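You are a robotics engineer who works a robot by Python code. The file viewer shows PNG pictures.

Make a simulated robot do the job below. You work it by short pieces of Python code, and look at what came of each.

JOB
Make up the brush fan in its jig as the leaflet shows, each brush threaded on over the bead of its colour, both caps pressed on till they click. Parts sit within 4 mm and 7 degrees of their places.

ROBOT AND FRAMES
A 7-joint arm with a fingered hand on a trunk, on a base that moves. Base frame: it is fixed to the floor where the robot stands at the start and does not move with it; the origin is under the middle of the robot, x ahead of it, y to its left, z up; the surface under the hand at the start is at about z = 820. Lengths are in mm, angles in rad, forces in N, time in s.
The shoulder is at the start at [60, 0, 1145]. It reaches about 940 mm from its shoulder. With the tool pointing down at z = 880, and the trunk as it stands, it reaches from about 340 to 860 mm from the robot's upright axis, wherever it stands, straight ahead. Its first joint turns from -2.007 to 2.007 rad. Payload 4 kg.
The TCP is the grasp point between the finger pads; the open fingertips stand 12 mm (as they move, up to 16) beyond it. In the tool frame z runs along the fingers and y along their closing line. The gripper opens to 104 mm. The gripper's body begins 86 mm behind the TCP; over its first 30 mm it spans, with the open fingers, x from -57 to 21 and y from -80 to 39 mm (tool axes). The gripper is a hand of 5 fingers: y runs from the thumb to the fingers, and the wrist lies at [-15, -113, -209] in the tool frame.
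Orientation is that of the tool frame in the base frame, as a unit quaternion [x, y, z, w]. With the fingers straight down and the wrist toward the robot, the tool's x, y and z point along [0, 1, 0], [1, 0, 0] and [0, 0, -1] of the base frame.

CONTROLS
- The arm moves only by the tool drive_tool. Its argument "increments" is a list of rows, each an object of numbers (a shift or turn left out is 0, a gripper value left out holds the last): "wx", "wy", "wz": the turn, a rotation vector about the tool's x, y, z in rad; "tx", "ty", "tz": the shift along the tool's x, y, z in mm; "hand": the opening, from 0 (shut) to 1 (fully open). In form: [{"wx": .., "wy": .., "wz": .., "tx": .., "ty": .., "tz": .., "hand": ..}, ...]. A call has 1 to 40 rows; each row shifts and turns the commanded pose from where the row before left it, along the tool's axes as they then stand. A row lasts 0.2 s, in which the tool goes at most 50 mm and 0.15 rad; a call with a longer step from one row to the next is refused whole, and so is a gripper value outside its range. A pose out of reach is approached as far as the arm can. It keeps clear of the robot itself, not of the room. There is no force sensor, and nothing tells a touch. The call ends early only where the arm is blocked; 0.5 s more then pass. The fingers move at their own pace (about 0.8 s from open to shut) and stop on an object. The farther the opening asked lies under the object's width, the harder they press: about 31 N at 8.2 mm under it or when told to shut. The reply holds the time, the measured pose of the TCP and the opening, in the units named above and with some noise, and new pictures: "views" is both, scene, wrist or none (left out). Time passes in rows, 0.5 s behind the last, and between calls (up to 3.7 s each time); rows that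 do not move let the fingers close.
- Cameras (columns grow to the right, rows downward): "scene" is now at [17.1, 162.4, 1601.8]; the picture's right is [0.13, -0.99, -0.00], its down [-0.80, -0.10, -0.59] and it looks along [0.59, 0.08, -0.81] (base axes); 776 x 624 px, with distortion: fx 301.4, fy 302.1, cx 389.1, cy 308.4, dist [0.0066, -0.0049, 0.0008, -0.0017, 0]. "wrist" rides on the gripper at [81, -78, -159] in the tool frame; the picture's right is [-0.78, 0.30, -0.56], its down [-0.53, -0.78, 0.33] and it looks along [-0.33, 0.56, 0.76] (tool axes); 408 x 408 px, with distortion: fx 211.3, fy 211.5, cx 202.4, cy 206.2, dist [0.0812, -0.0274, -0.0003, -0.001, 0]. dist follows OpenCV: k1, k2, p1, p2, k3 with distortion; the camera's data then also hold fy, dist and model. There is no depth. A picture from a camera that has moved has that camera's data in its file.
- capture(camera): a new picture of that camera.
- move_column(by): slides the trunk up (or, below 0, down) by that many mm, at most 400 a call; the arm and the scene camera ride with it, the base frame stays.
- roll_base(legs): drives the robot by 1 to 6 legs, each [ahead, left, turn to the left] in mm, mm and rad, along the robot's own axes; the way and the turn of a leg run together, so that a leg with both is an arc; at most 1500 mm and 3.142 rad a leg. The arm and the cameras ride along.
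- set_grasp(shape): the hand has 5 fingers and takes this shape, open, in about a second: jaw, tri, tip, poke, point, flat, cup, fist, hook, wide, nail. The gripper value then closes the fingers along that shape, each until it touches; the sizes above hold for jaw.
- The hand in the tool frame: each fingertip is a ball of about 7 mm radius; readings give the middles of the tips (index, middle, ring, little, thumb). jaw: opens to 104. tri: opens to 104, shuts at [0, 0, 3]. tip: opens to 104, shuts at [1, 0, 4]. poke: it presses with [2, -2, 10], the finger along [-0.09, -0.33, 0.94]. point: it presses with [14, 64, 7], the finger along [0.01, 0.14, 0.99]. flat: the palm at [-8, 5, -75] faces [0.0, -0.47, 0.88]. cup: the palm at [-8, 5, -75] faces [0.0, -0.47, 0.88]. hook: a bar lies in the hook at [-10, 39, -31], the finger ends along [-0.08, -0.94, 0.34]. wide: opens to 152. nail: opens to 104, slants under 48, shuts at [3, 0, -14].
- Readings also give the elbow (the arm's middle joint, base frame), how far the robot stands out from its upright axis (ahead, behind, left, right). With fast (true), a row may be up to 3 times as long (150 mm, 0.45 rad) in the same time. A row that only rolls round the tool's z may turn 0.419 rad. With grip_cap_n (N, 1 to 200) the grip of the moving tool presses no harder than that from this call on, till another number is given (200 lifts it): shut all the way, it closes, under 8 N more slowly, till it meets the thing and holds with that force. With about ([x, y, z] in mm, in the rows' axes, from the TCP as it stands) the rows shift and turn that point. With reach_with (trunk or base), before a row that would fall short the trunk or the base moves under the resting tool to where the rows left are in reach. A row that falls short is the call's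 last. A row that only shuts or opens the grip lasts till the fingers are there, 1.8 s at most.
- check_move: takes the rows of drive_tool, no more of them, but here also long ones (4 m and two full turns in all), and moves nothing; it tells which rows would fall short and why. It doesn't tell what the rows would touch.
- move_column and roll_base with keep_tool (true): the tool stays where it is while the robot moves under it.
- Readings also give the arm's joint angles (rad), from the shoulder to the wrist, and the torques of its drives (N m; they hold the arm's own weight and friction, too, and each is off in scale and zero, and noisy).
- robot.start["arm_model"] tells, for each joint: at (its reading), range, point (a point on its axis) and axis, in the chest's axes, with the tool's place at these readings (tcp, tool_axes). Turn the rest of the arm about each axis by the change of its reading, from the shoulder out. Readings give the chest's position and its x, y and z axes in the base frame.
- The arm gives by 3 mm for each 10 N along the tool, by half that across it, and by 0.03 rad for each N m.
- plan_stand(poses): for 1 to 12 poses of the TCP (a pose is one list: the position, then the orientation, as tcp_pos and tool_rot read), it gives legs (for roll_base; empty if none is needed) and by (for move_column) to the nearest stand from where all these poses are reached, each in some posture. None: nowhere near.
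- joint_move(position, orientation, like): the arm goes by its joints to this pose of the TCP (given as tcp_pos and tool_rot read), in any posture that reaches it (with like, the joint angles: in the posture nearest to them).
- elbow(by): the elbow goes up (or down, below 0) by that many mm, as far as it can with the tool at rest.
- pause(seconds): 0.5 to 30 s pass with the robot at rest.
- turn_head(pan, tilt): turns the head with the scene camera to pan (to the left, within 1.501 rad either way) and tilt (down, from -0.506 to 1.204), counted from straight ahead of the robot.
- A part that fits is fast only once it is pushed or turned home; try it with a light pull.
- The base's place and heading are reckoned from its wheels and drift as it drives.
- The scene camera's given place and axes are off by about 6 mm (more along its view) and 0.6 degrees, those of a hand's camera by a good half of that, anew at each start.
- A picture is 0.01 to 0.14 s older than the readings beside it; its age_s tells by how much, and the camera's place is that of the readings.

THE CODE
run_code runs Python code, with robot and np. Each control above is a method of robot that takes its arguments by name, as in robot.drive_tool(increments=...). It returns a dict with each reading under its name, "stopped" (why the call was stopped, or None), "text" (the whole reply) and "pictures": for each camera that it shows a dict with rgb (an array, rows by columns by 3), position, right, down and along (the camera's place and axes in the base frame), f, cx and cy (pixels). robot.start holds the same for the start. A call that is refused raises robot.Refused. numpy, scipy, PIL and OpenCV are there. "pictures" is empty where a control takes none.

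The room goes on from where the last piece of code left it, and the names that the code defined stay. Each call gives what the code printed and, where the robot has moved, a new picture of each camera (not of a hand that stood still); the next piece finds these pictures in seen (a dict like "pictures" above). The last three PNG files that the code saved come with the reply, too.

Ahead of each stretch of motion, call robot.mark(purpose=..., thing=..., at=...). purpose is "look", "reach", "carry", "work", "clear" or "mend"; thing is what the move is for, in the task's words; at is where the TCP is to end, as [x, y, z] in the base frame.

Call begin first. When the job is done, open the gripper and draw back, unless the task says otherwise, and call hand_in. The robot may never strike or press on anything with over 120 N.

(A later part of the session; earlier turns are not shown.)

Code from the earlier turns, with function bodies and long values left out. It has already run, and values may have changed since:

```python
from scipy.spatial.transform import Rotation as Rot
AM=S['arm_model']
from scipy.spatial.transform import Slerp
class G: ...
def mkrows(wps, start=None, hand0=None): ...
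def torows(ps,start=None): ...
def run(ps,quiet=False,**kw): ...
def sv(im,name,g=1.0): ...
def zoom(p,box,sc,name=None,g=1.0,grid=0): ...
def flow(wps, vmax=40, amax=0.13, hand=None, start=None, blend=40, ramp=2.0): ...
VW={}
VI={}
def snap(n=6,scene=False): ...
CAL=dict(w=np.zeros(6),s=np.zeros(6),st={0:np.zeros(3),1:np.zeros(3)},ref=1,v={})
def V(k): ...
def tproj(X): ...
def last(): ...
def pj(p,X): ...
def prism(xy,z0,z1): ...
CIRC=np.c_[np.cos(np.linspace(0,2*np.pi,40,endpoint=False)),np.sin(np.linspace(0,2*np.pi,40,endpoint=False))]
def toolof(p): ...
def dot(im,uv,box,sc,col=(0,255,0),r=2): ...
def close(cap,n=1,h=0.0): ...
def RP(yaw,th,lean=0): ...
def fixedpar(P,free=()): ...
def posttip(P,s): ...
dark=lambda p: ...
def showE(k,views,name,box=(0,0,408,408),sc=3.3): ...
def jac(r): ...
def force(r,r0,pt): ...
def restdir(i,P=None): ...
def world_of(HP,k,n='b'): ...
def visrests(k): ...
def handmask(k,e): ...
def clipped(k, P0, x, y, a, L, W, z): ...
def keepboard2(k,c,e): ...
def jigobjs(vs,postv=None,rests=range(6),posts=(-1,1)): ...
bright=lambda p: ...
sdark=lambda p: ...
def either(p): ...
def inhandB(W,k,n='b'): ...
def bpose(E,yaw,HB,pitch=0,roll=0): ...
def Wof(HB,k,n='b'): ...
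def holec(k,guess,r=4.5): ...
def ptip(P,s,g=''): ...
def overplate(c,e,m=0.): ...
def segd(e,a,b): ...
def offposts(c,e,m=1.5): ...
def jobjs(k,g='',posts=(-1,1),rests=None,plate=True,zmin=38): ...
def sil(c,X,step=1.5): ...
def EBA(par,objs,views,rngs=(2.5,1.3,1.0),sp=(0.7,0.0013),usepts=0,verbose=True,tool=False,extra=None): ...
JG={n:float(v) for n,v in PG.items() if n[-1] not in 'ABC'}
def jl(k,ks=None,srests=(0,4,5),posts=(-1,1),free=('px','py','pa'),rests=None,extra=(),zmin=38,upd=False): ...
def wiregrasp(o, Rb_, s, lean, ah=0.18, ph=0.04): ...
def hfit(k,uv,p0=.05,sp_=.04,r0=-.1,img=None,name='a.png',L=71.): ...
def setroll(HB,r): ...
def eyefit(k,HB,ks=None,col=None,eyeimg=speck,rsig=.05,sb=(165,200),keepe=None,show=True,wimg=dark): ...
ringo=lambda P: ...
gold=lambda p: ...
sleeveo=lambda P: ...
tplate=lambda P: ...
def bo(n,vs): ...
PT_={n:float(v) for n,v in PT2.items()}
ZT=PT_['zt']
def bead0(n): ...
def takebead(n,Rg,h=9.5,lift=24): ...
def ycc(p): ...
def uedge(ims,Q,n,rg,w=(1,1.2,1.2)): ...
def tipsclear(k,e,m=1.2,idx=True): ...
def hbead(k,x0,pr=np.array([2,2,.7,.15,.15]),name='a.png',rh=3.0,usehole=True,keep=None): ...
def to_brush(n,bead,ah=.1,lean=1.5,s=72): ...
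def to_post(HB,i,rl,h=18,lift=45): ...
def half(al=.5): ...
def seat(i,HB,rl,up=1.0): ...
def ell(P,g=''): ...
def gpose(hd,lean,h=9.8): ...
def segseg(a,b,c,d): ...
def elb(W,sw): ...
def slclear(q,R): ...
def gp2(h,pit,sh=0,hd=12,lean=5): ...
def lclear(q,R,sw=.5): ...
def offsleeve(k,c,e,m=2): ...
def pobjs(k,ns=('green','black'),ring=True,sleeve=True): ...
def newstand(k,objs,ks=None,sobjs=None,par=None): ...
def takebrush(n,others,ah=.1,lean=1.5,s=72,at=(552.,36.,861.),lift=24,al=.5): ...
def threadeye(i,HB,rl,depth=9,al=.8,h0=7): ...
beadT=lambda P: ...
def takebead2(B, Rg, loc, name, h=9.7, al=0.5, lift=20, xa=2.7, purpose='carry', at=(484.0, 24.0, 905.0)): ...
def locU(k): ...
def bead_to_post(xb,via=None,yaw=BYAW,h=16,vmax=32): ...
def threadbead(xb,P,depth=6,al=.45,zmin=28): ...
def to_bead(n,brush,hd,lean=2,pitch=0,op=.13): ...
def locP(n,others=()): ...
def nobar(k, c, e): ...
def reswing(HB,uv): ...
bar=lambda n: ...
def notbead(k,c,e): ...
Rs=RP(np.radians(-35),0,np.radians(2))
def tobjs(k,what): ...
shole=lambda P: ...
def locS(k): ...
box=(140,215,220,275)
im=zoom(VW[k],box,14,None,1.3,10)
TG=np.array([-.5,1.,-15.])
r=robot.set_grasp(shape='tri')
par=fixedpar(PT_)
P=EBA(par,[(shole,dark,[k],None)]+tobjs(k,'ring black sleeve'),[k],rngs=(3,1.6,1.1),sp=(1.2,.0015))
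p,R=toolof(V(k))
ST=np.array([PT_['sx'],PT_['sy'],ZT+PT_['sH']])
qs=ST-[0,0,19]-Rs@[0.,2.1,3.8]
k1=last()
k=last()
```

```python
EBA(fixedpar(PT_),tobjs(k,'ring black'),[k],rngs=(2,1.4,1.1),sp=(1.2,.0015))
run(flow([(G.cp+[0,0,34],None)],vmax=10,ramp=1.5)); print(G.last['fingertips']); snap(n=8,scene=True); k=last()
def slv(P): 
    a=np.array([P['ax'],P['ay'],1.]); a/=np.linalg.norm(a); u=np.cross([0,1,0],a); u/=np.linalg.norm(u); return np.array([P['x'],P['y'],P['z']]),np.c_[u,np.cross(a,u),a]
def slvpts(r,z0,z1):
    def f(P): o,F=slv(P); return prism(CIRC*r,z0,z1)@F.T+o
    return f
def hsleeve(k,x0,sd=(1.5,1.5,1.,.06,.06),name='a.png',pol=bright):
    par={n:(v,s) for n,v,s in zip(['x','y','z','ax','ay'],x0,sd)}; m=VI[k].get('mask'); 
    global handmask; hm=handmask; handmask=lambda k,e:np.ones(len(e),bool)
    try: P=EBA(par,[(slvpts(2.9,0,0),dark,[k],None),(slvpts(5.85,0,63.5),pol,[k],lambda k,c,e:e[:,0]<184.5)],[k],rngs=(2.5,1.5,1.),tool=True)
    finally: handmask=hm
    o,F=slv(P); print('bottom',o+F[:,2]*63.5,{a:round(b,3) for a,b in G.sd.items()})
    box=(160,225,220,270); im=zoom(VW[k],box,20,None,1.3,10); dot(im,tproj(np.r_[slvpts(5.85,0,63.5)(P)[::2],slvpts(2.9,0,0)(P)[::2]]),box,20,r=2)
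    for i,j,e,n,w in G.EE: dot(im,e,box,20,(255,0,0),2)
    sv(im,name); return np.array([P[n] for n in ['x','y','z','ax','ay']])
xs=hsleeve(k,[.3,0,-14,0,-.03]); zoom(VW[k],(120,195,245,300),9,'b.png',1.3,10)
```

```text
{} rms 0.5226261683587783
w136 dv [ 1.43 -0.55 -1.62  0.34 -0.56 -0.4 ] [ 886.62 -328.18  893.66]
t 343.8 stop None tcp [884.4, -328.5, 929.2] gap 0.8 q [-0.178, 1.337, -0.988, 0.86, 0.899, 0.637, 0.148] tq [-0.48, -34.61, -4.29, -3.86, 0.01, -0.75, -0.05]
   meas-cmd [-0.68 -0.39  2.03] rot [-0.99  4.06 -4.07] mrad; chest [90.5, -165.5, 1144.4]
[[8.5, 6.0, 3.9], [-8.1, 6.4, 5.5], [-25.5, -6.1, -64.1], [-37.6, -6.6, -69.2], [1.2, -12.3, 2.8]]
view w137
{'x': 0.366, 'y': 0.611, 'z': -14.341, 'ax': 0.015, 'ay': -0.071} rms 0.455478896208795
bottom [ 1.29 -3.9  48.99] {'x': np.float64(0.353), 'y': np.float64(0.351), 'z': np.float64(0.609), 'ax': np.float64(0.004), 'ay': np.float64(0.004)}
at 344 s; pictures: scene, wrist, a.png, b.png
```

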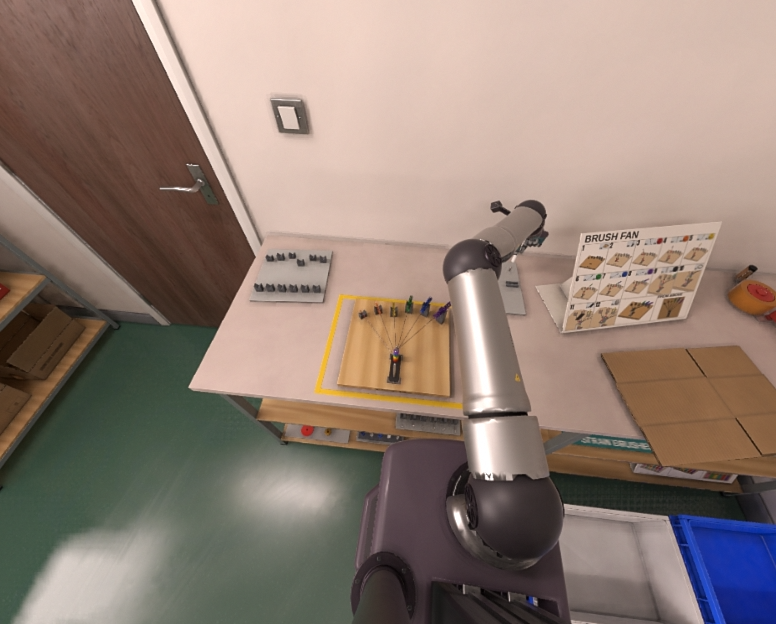

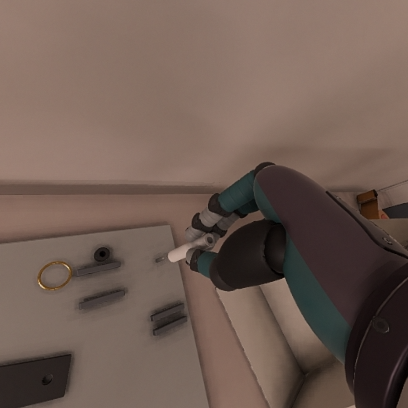

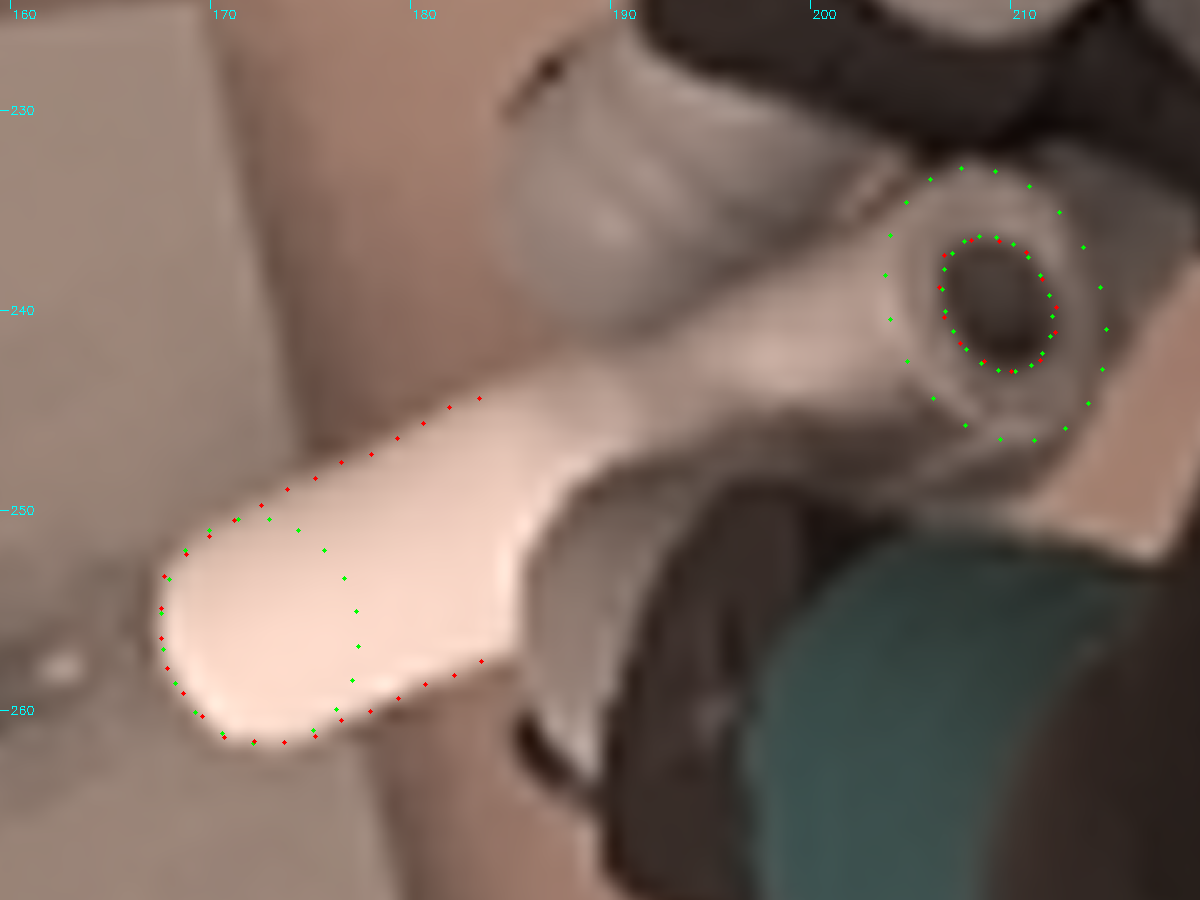

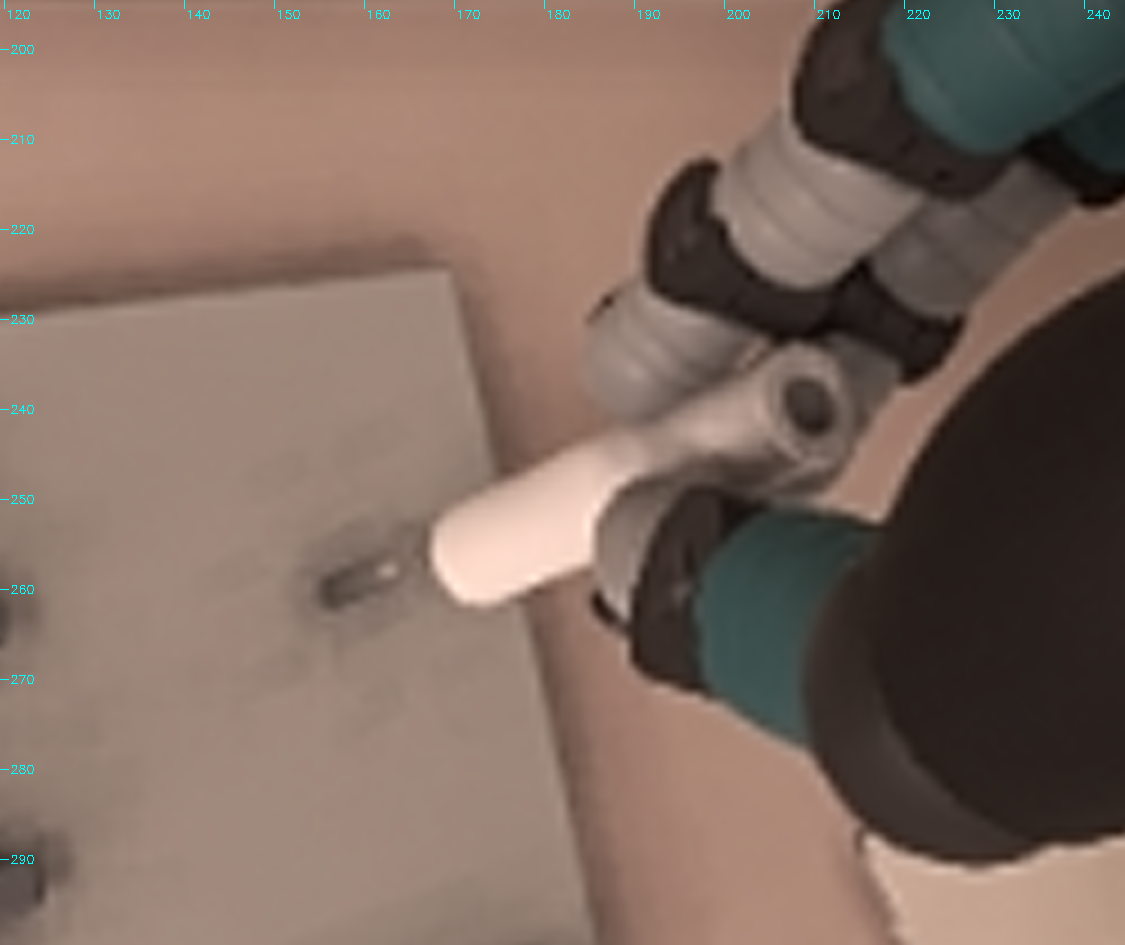

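```python
def slvpose(B,hd,xs):
    o,F=slv(dict(zip(['x','y','z','ax','ay'],xs))); R0_=RP(np.radians(hd),0,0); a=R0_@F[:,2]; c=np.cross(a,[0,0,-1.]); R=Rot.from_rotvec(c/np.linalg.norm(c)*np.arcsin(np.linalg.norm(c))).as_matrix()@R0_
    return np.array(B)-R@(o+F[:,2]*63.5),R
PN=posttip(JG,-1); print(PN); print(AM['range'])
for hd in (-80,-60,-40,-20,0,30,60):
    q,Rq=slvpose(PN+[0,0,14],hd,xs); t=robot.check_move(increments=torows([(np.array([760,-220,1000.]),G.cR,0),(q+[0,0,15],Rq,0),(q-[0,0,88],Rq,0)]))['text']
    W=q+Rq@[-15,-113,-209]; print(hd,q,W,round(np.linalg.norm(W-[150,-165,1145])),t[:110].replace('\n',' '))
```

```text
[430.43  22.86 917.67]
[[-1.95477, 1.95477], [-0.31416, 2.70526], [-2.56563, 2.56563], [0.03491, 2.6529], [-2.86234, 2.86234], [-2.00713, 2.00713], [-3.00197, 3.00197]]
-80 [429.93  22.36 980.83] [ 395.95  145.91 1181.47] 398 every row is in reach fingertips at the last pose, as now bent (base frame): [[441.0, 18.0, 894.0], [424.0, 15
-60 [430.13  22.22 980.83] [ 355.95  126.7  1181.47] 359 every row is in reach fingertips at the last pose, as now bent (base frame): [[442.0, 21.0, 894.0], [427.0, 13
-40 [430.37  22.16 980.83] [ 324.92   94.97 1181.47] 315 every row is in reach fingertips at the last pose, as now bent (base frame): [[442.0, 25.0, 894.0], [431.0, 12
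-20 [430.61  22.18 980.83] [ 306.63   54.54 1181.47] 272 every row is in reach fingertips at the last pose, as now bent (base frame): [[441.0, 29.0, 894.0], [435.0, 13
0 [430.84  22.29 980.83] [ 303.26   10.28 1181.47] 236 every row is in reach fingertips at the last pose, as now bent (base frame): [[438.0, 32.0, 894.0], [438.0, 14
30 [431.07  22.57 980.83] [ 326.59  -51.61 1181.47] 213 every row is in reach fingertips at the last pose, as now bent (base frame): [[433.0, 34.0, 894.0], [441.0, 19
60 [431.13  22.93 980.83] [ 377.74  -93.56 1181.47] 241 every row is in reach fingertips at the last pose, as now bent (base frame): [[428.0, 33.0, 894.0], [442.0, 25
at 344 s; pictures: scene, wrist
```

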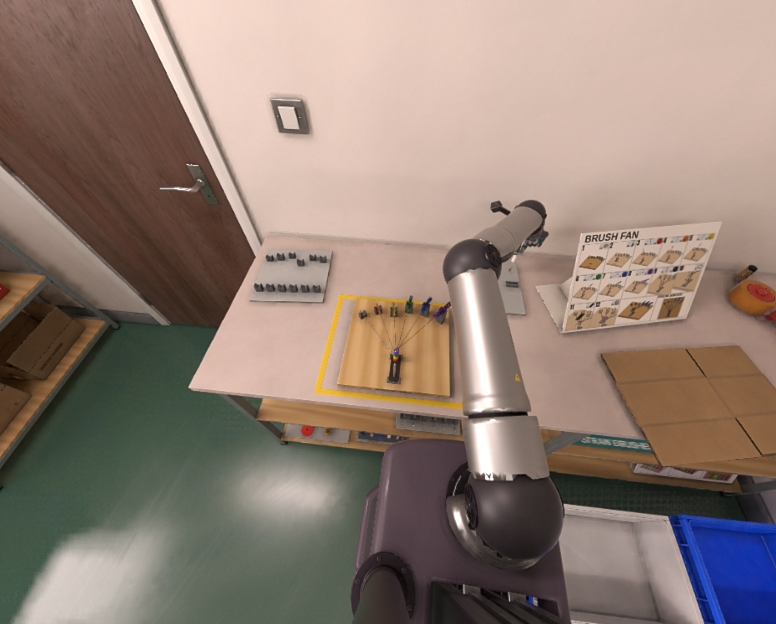

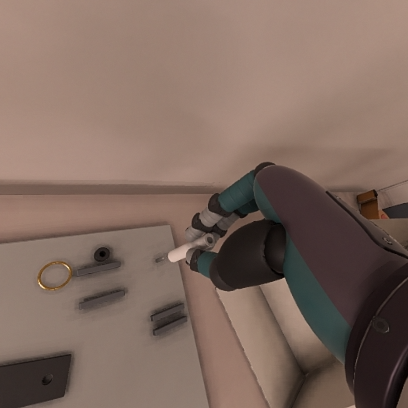

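```python
half(.6); q,Rq=slvpose(PN+[0,0,15],-55,xs); p0=G.cp.copy(); R0_=G.cR.copy(); Rm=Slerp([0,1],Rot.from_matrix([R0_,Rq]))
ps=flow([(p0+[-25,15,45],R0_),(np.array([740,-215,1003.]),Rm(.3).as_matrix()),(q+[38,-32,22],Rq),(q,Rq)],vmax=32,blend=28,ramp=3.5)
run(ps); snap(n=8,scene=True); k=last(); print(G.last['fingertips'])
xs2=hsleeve(k,xs,pol=lambda p:p['rgbf'][...,2]); sv(zoom(VW[k],(0,0,408,408),3,None,1.4,20),'b.png')
```

```text
t 350.9 stop None tcp [431.6, 21.6, 984.7] gap 0.8 q [-1.595, 0.522, -0.759, 2.1, -0.426, 0.909, 2.142] tq [0.45, -14.88, -1.71, -3.5, -0.56, 0.43, -0.03]
   meas-cmd [ 1.41 -0.6   2.87] rot [ 5.39 -3.11 -0.73] mrad; chest [89.1, -163.4, 1144.9]
view w138
[[8.5, 6.0, 3.9], [-7.6, 5.5, 3.8], [-24.8, -5.0, -64.4], [-37.6, -6.6, -69.2], [1.2, -11.5, 3.6]]
{'x': 0.551, 'y': 0.642, 'z': -14.312, 'ax': 0.015, 'ay': -0.078} rms 0.6246781991498747
bottom [ 1.47 -4.28 48.99] {'x': np.float64(0.334), 'y': np.float64(0.332), 'z': np.float64(0.569), 'ax': np.float64(0.003), 'ay': np.float64(0.004)}
at 351 s; pictures: scene, wrist, a.png, b.png
```

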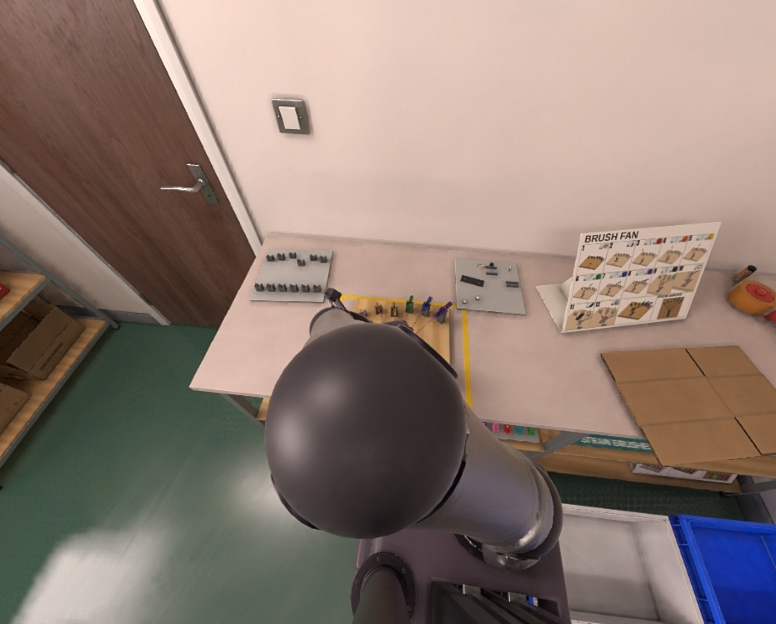

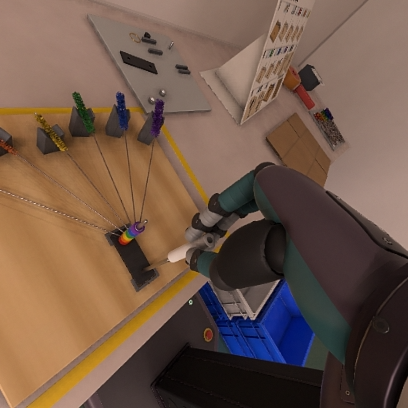

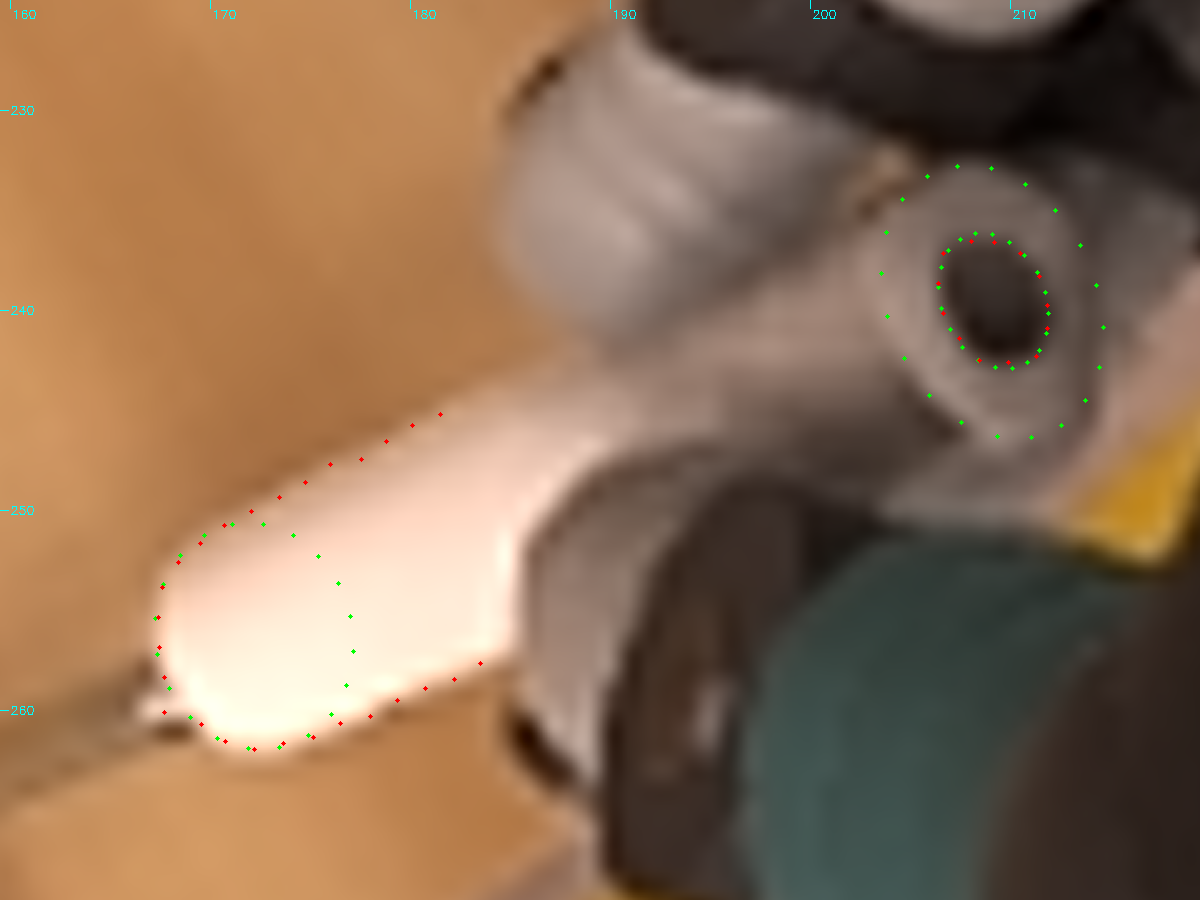

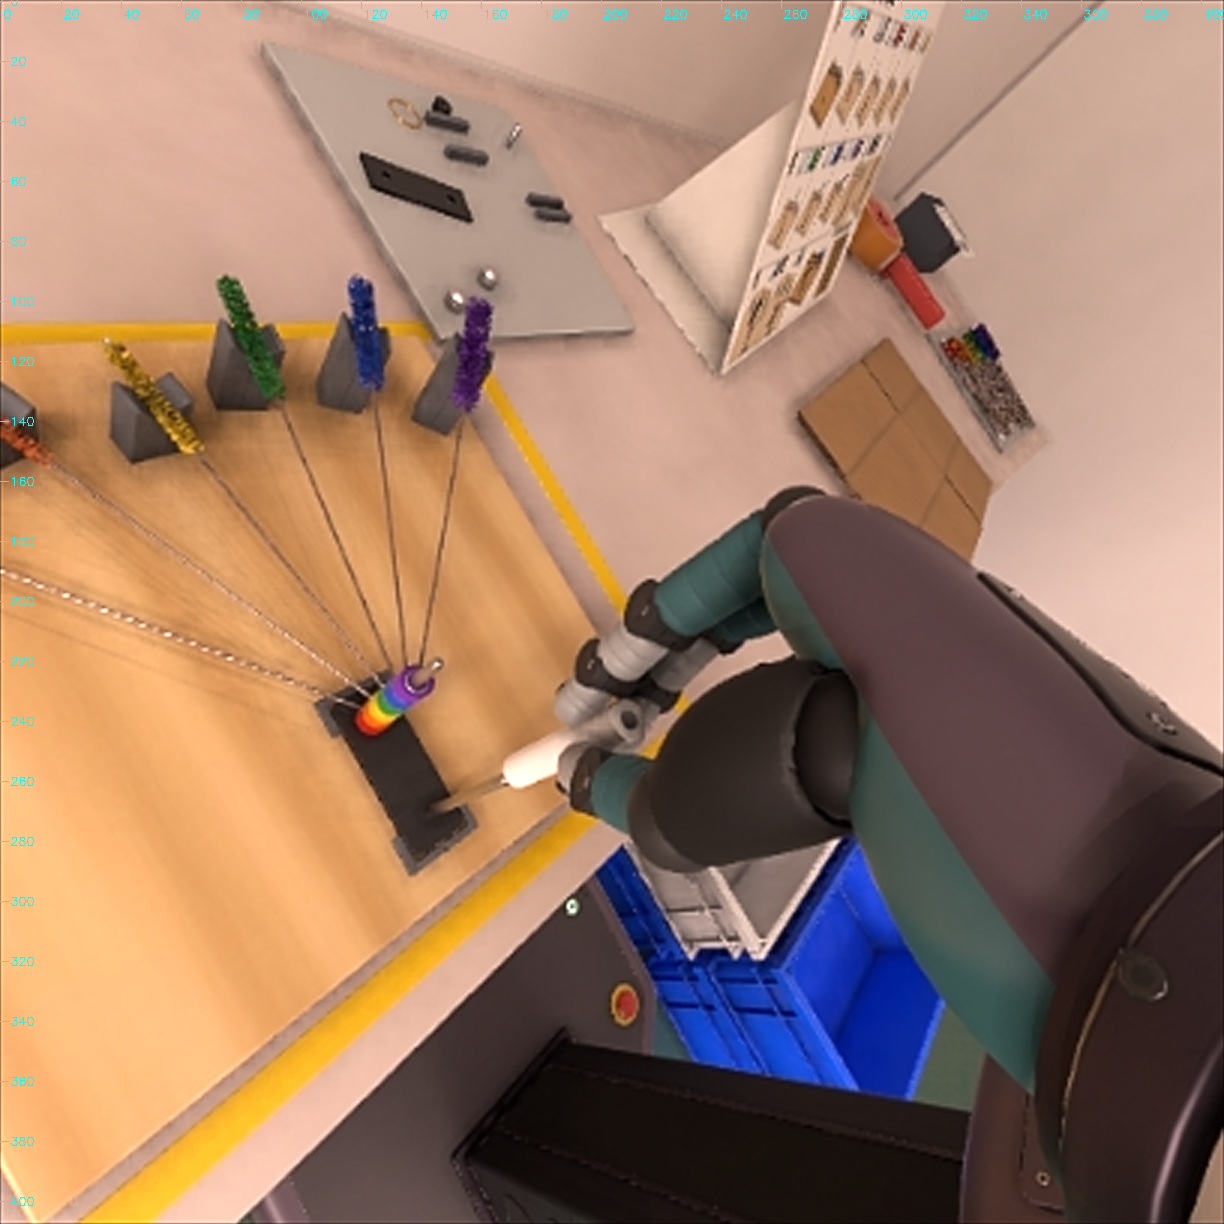

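```python
VI[k]['mask']=[((173,256),(210,240),8),((190,232),(215,205),11),((192,257),(215,265),11),((126,238),(139,226),7.5)]
P=jl(k,zmin=45,rests=(2,3,4,5)); showE(k,[k],'b.png',box=(0,80,240,330),sc=5)
xs=(xs+xs2)/2; o,F=slv(dict(zip(['x','y','z','ax','ay'],xs))); p,R=toolof(V(k)); print('bottom',p+R@(o+F[:,2]*63.5),'axis',R@F[:,2],'post',posttip(P,-1))
box=(135,245,185,280); im=zoom(VW[k],box,24,None,1.3,10); dot(im,pj(V(k),posttip(P,-1)-np.outer(np.arange(0,75,5.),[0,0,1])),box,24); sv(im,'a.png')
```

```text
tcp [431.2   24.34 984.33] -cmd [1.01 2.14 2.5 ] dv [ 0.77  1.51  0.06  1.43 -3.1  -2.25] {'px': np.float64(-0.205), 'py': np.float64(-0.616), 'pa': np.float64(0.001)} rms 0.47 far post [480.19  23.67 917.67]
bottom [431.65  25.36 935.16] axis [ 0.    0.01 -1.  ] post [430.22  22.23 917.67]
at 351 s; pictures: b.png, a.png
```

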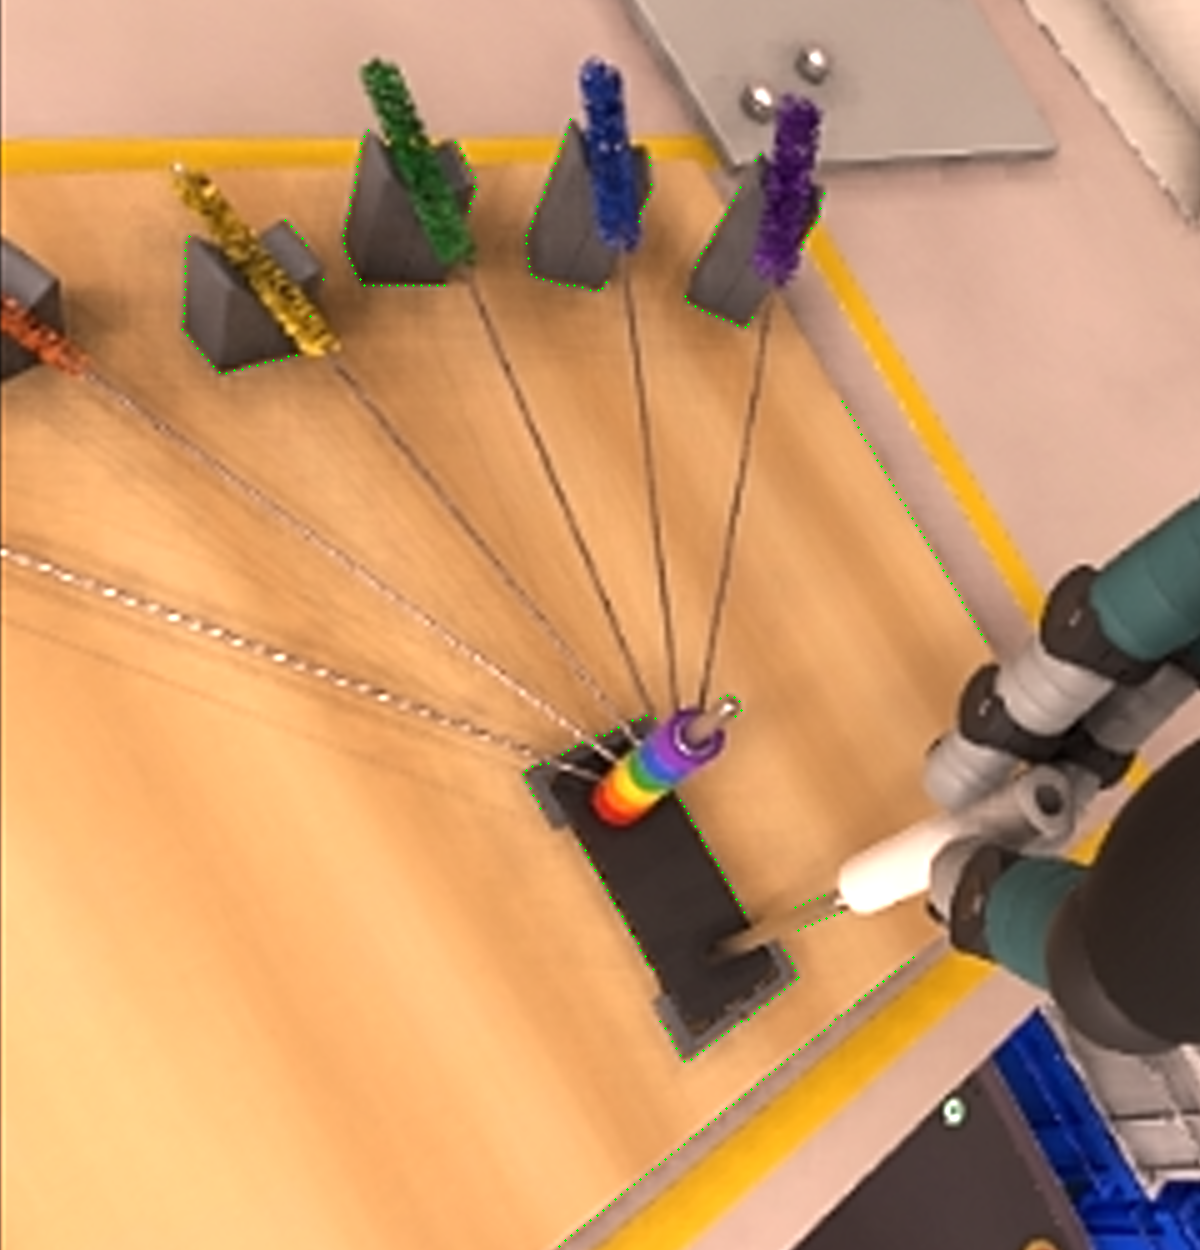

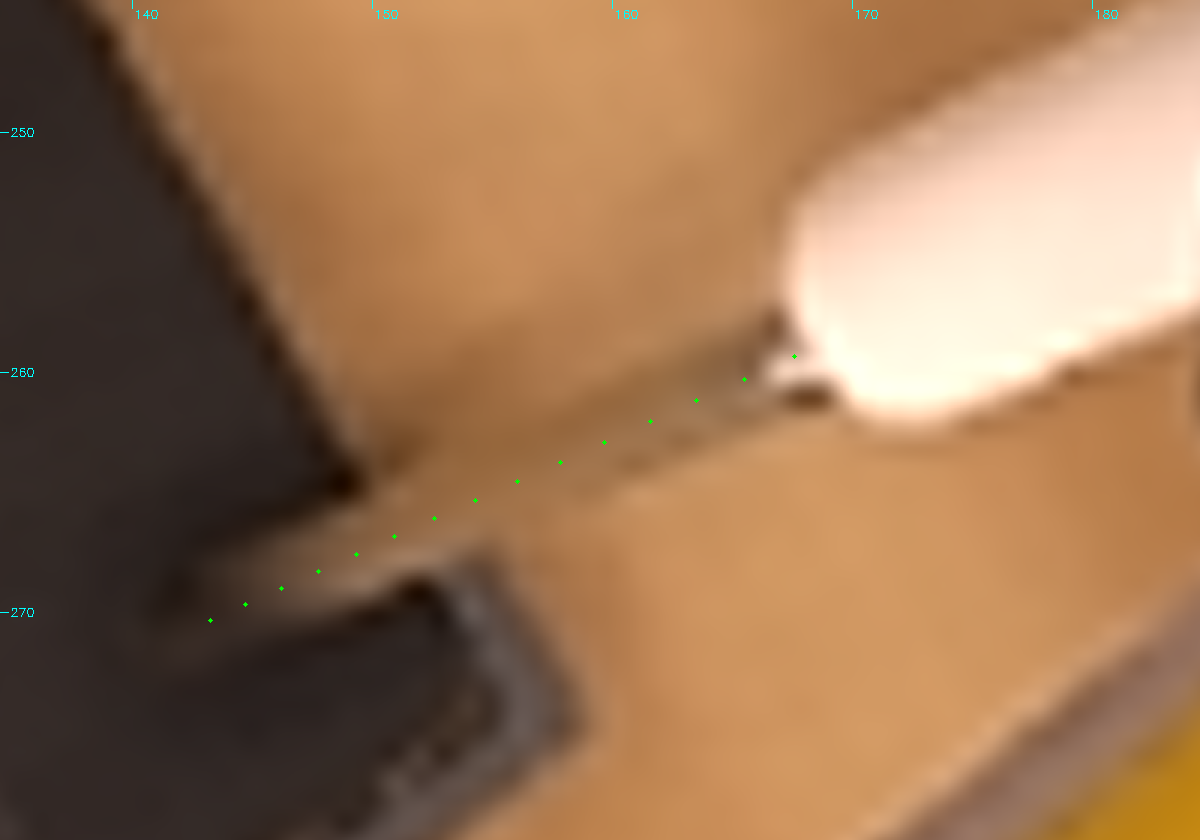

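```python
JG.update({n:P[n] for n in ('px','py','pa')}); PN=posttip(JG,-1); half(.55)
a=slvpose(PN+[0,0,6],-55,xs); run(flow([a],vmax=5,ramp=1.5))
snap(n=8); k=last(); VI[k]['mask']=VI['w138']['mask']
P=jl(k,zmin=45,rests=(2,3,4,5)); p,R=toolof(V(k)); b=p+R@(o+F[:,2]*63.5); print('bottom',b,'axis',R@F[:,2],'post',posttip(P,-1))
box=(135,235,195,280); im=zoom(VW[k],box,20,None,1.3,10); dot(im,pj(V(k),posttip(P,-1)-np.outer(np.arange(0,75,5.),[0,0,1])),box,20); dot(im,tproj([o+F[:,2]*z for z in (63.5,55,45)]),box,20,(255,0,0)); sv(im,'a.png')
```

```text
t 351.9 stop None tcp [430.2, 20.1, 974.3] gap 0.8 q [-1.588, 0.548, -0.75, 2.114, -0.419, 0.874, 2.154] tq [0.34, -15.06, -1.73, -2.82, -0.54, 0.43, 0.09]
   meas-cmd [ 0.27 -1.39  1.46] rot [ 8.04 -1.21 -0.75] mrad; chest [89.1, -163.3, 1144.9]
view w139
tcp [429.91  21.72 973.86] -cmd [-0.01  0.23  1.01] dv [ 1.53  1.77  0.16  0.23 -1.2  -1.83] {'px': np.float64(4.02), 'py': np.float64(0.118), 'pa': np.float64(-0.0)} rms 0.75 far post [484.21  23.78 917.67]
bottom [430.31  22.77 924.69] axis [ 0.    0.01 -1.  ] post [434.24  22.36 917.67]
at 352 s; pictures: scene, wrist, a.png
```

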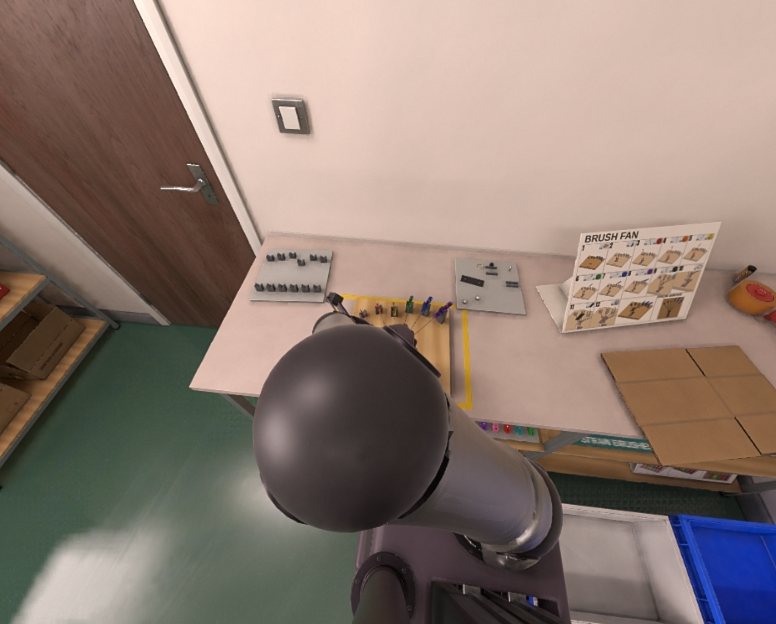

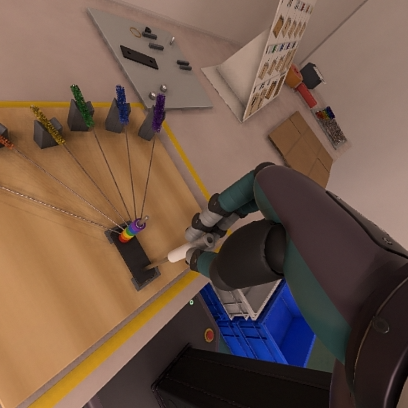

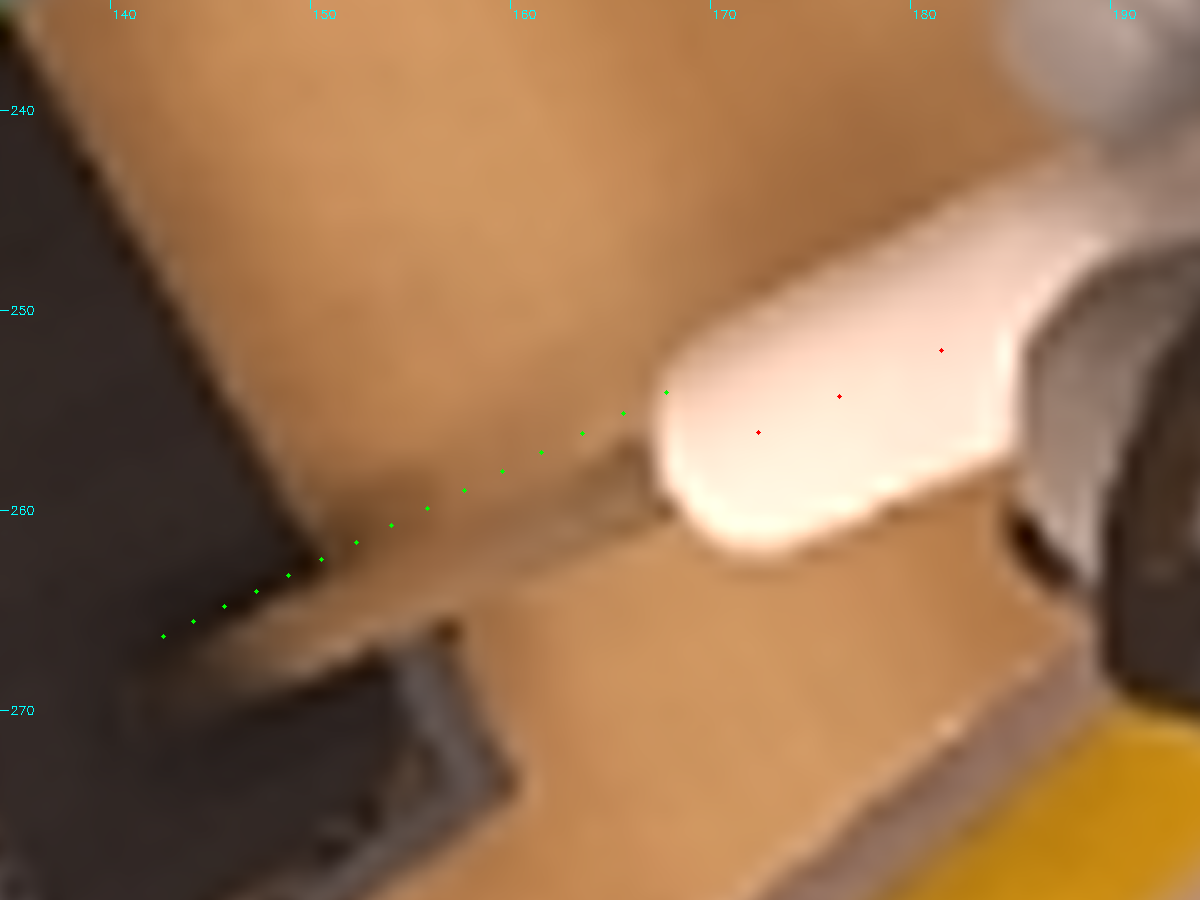

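```python
P=jl(k,zmin=45,rests=(2,3,4,5),posts=(),free=()); half(.7); r0=G.last
a=slvpose(PN+[0,.1,3],-55,xs); b=slvpose(PN+[0,.1,-18],-55,xs)
run(mkrows([(a[0],a[1],None,3),(b[0],b[1],None,3)])); print(force(G.last,r0,(0,0,40)),G.last['fingertips'])
snap(n=6); k=last(); VI[k]['mask']=VI['w138']['mask']; P=jl(k,rests=(2,3,4,5),posts=(),free=())
xs3=hsleeve(k,xs,pol=lambda p:p['rgbf'][...,2]); zoom(VW[k],(100,195,235,300),9,'b.png',1.3,10)
```

```text
tcp [429.92  21.7  973.84] -cmd [-0.01  0.21  1.  ] dv [ 1.52  1.73  0.16  0.37 -1.25 -1.83] {} rms 0.47 far post [480.19  23.67 917.67]
t 354.3 stop None tcp [430.1, 19.2, 949.4] gap 1.1 q [-1.564, 0.627, -0.723, 2.117, -0.396, 0.813, 2.175] tq [-0.46, -16.22, -2.06, -2.26, -0.54, 0.47, 0.09]
   meas-cmd [ 0.17 -2.39  0.56] rot [-4.61 -0.93  0.95] mrad; chest [89.1, -163.3, 1144.9]
(array([ 0.55, -0.17, -1.39]), 6.52269431020296) [[8.3, 5.0, 2.8], [-9.9, 4.2, 3.9], [-26.1, -5.2, -63.8], [-37.6, -6.6, -69.2], [1.3, -10.5, 1.9]]
view w140
tcp [429.79  20.73 949.34] -cmd [-0.14 -0.86  0.49] dv [ 0.71  0.88  0.42 -0.5  -1.29 -1.58] {} rms 0.47 far post [480.19  23.67 917.67]
{'x': -0.684, 'y': -0.363, 'z': -14.376, 'ax': 0.051, 'ay': -0.076} rms 1.1625101117315182
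bottom [ 2.53 -5.19 48.86] {'x': np.float64(0.388), 'y': np.float64(0.397), 'z': np.float64(0.615), 'ax': np.float64(0.021), 'ay': np.float64(0.021)}
at 354 s; pictures: scene, wrist, a.png, b.png
```

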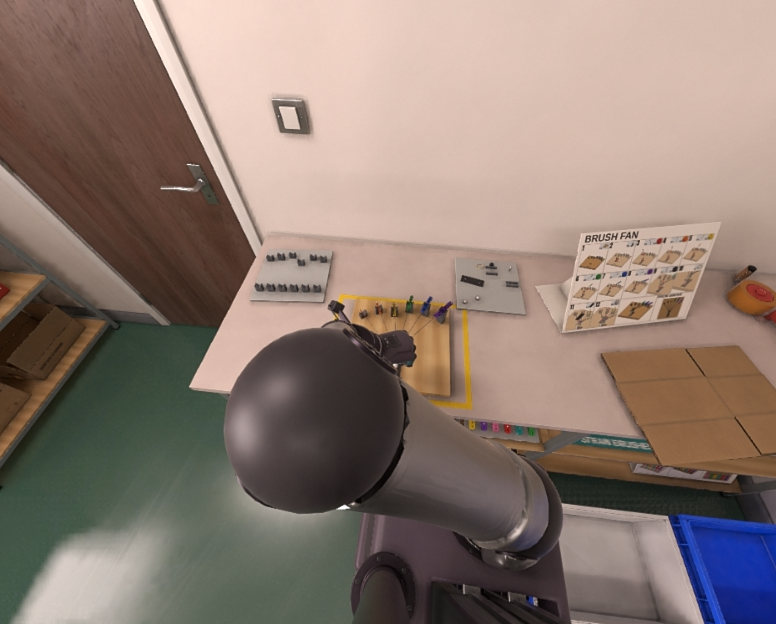

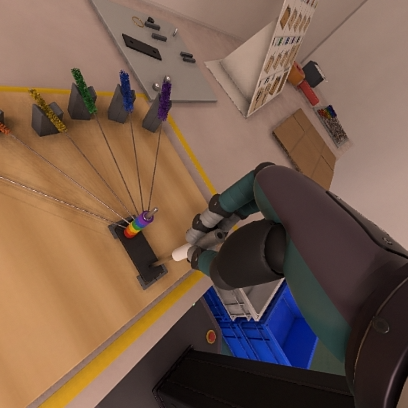

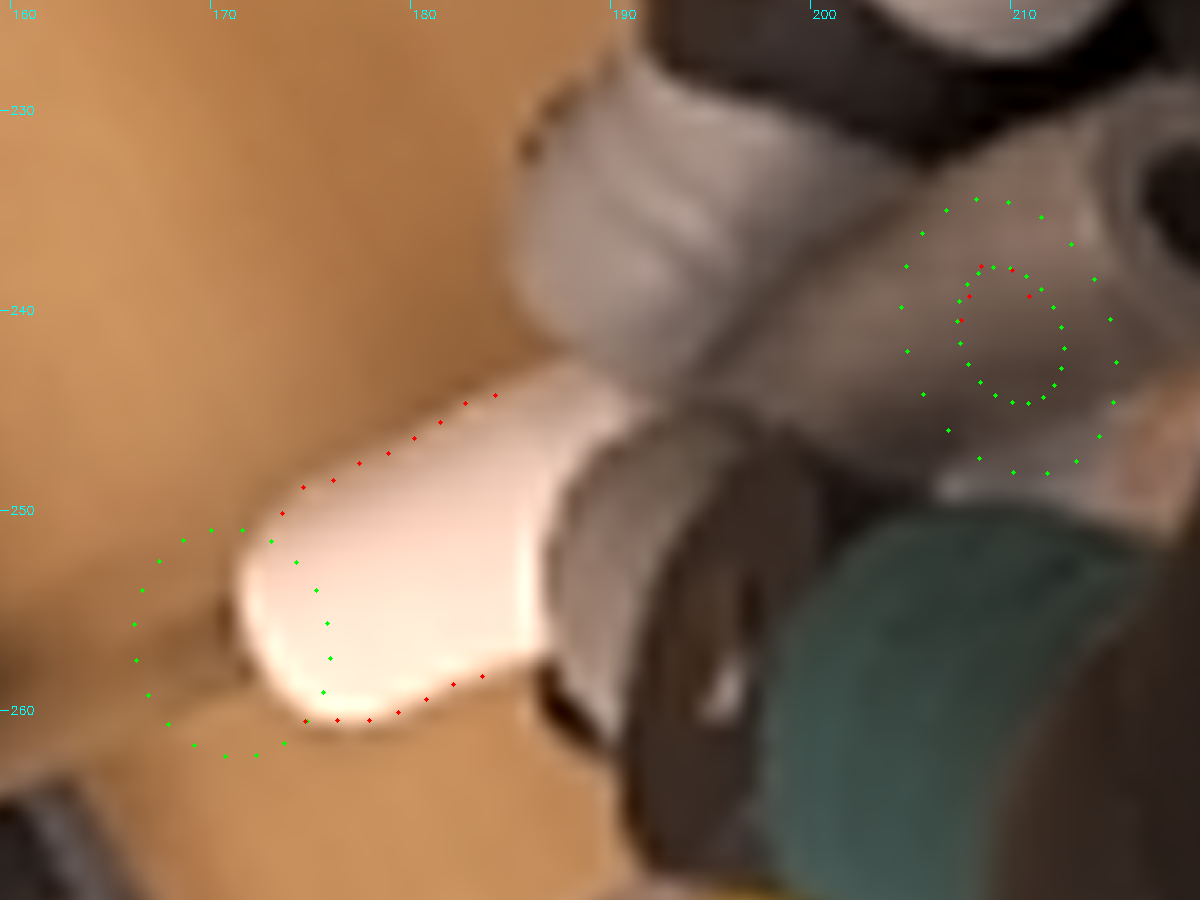

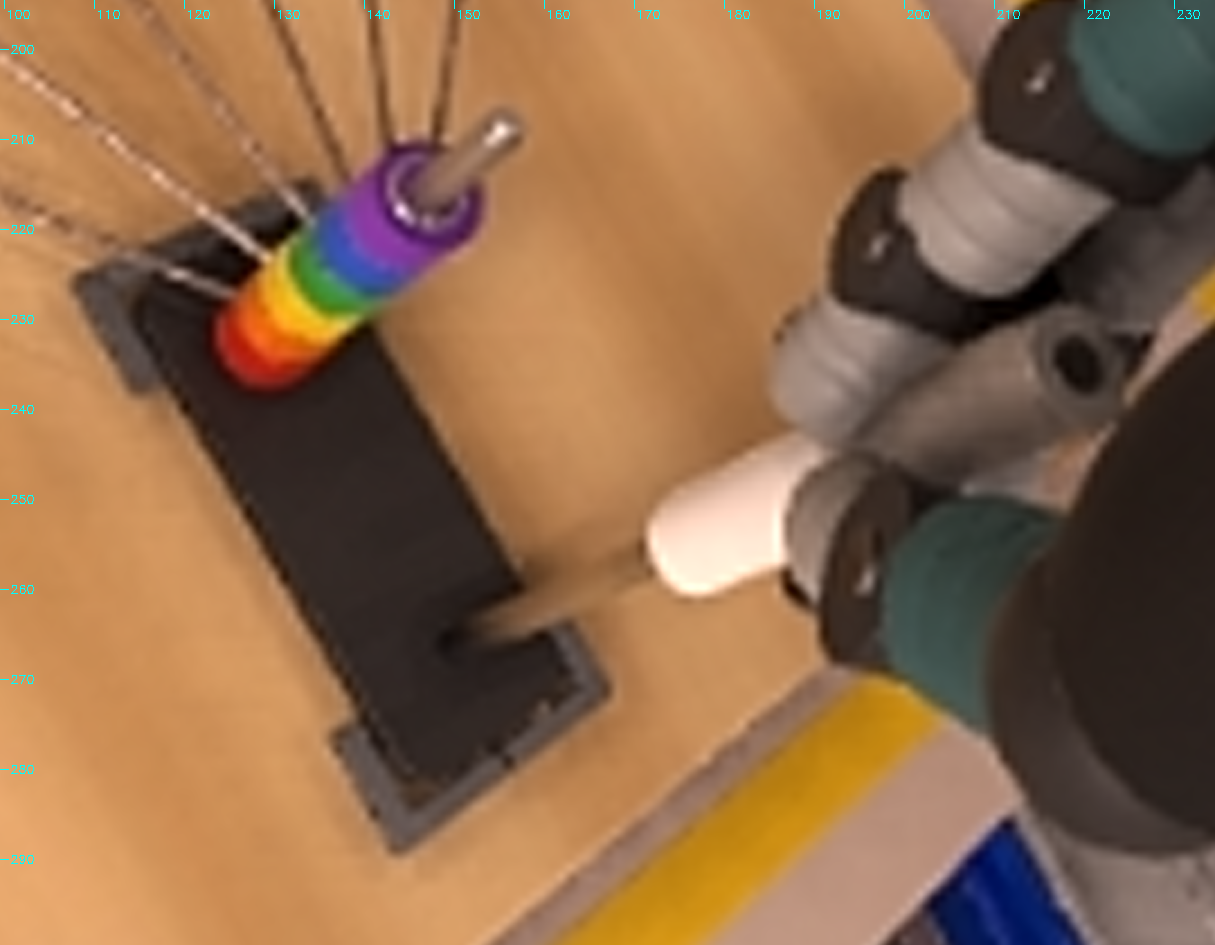

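```python
import inspect
k='w140'
v=V(k); p,R=toolof(v); print(p,R, G.cp)
x2=hsleeve(k,[.5,1.5,-27,.015,-.075],sd=(1.5,1.5,3,.06,.06),pol=lambda p:p['rgbf'][...,2])
print(x2)
o,F=slv(dict(zip(['x','y','z','ax','ay'],x2)))
print('top',p+R@o,'foot',p+R@(o+F[:,2]*63.5),'axis',R@F[:,2])
box=(120,190,280,310); im=zoom(VW[k],box,9,None,1.2,10); sv(im,'b.png')
```

```text
[429.79  20.73 949.34] [[ 0.82  0.57  0.03]
 [ 0.57 -0.82 -0.07]
 [-0.01  0.08 -1.  ]] [429.93  21.59 948.84]
{'x': 0.046, 'y': 1.881, 'z': -27.09, 'ax': 0.043, 'ay': -0.117} rms 0.5898324050993187
bottom [ 2.77 -5.5  35.92] {'x': np.float64(0.576), 'y': np.float64(0.575), 'z': np.float64(0.927), 'ax': np.float64(0.005), 'ay': np.float64(0.005)}
[  0.05   1.88 -27.09   0.04  -0.12]
top [430.    21.18 976.49] foot [430.11  24.22 913.06] axis [ 0.    0.05 -1.  ]
at 354 s; pictures: a.png, b.png
```

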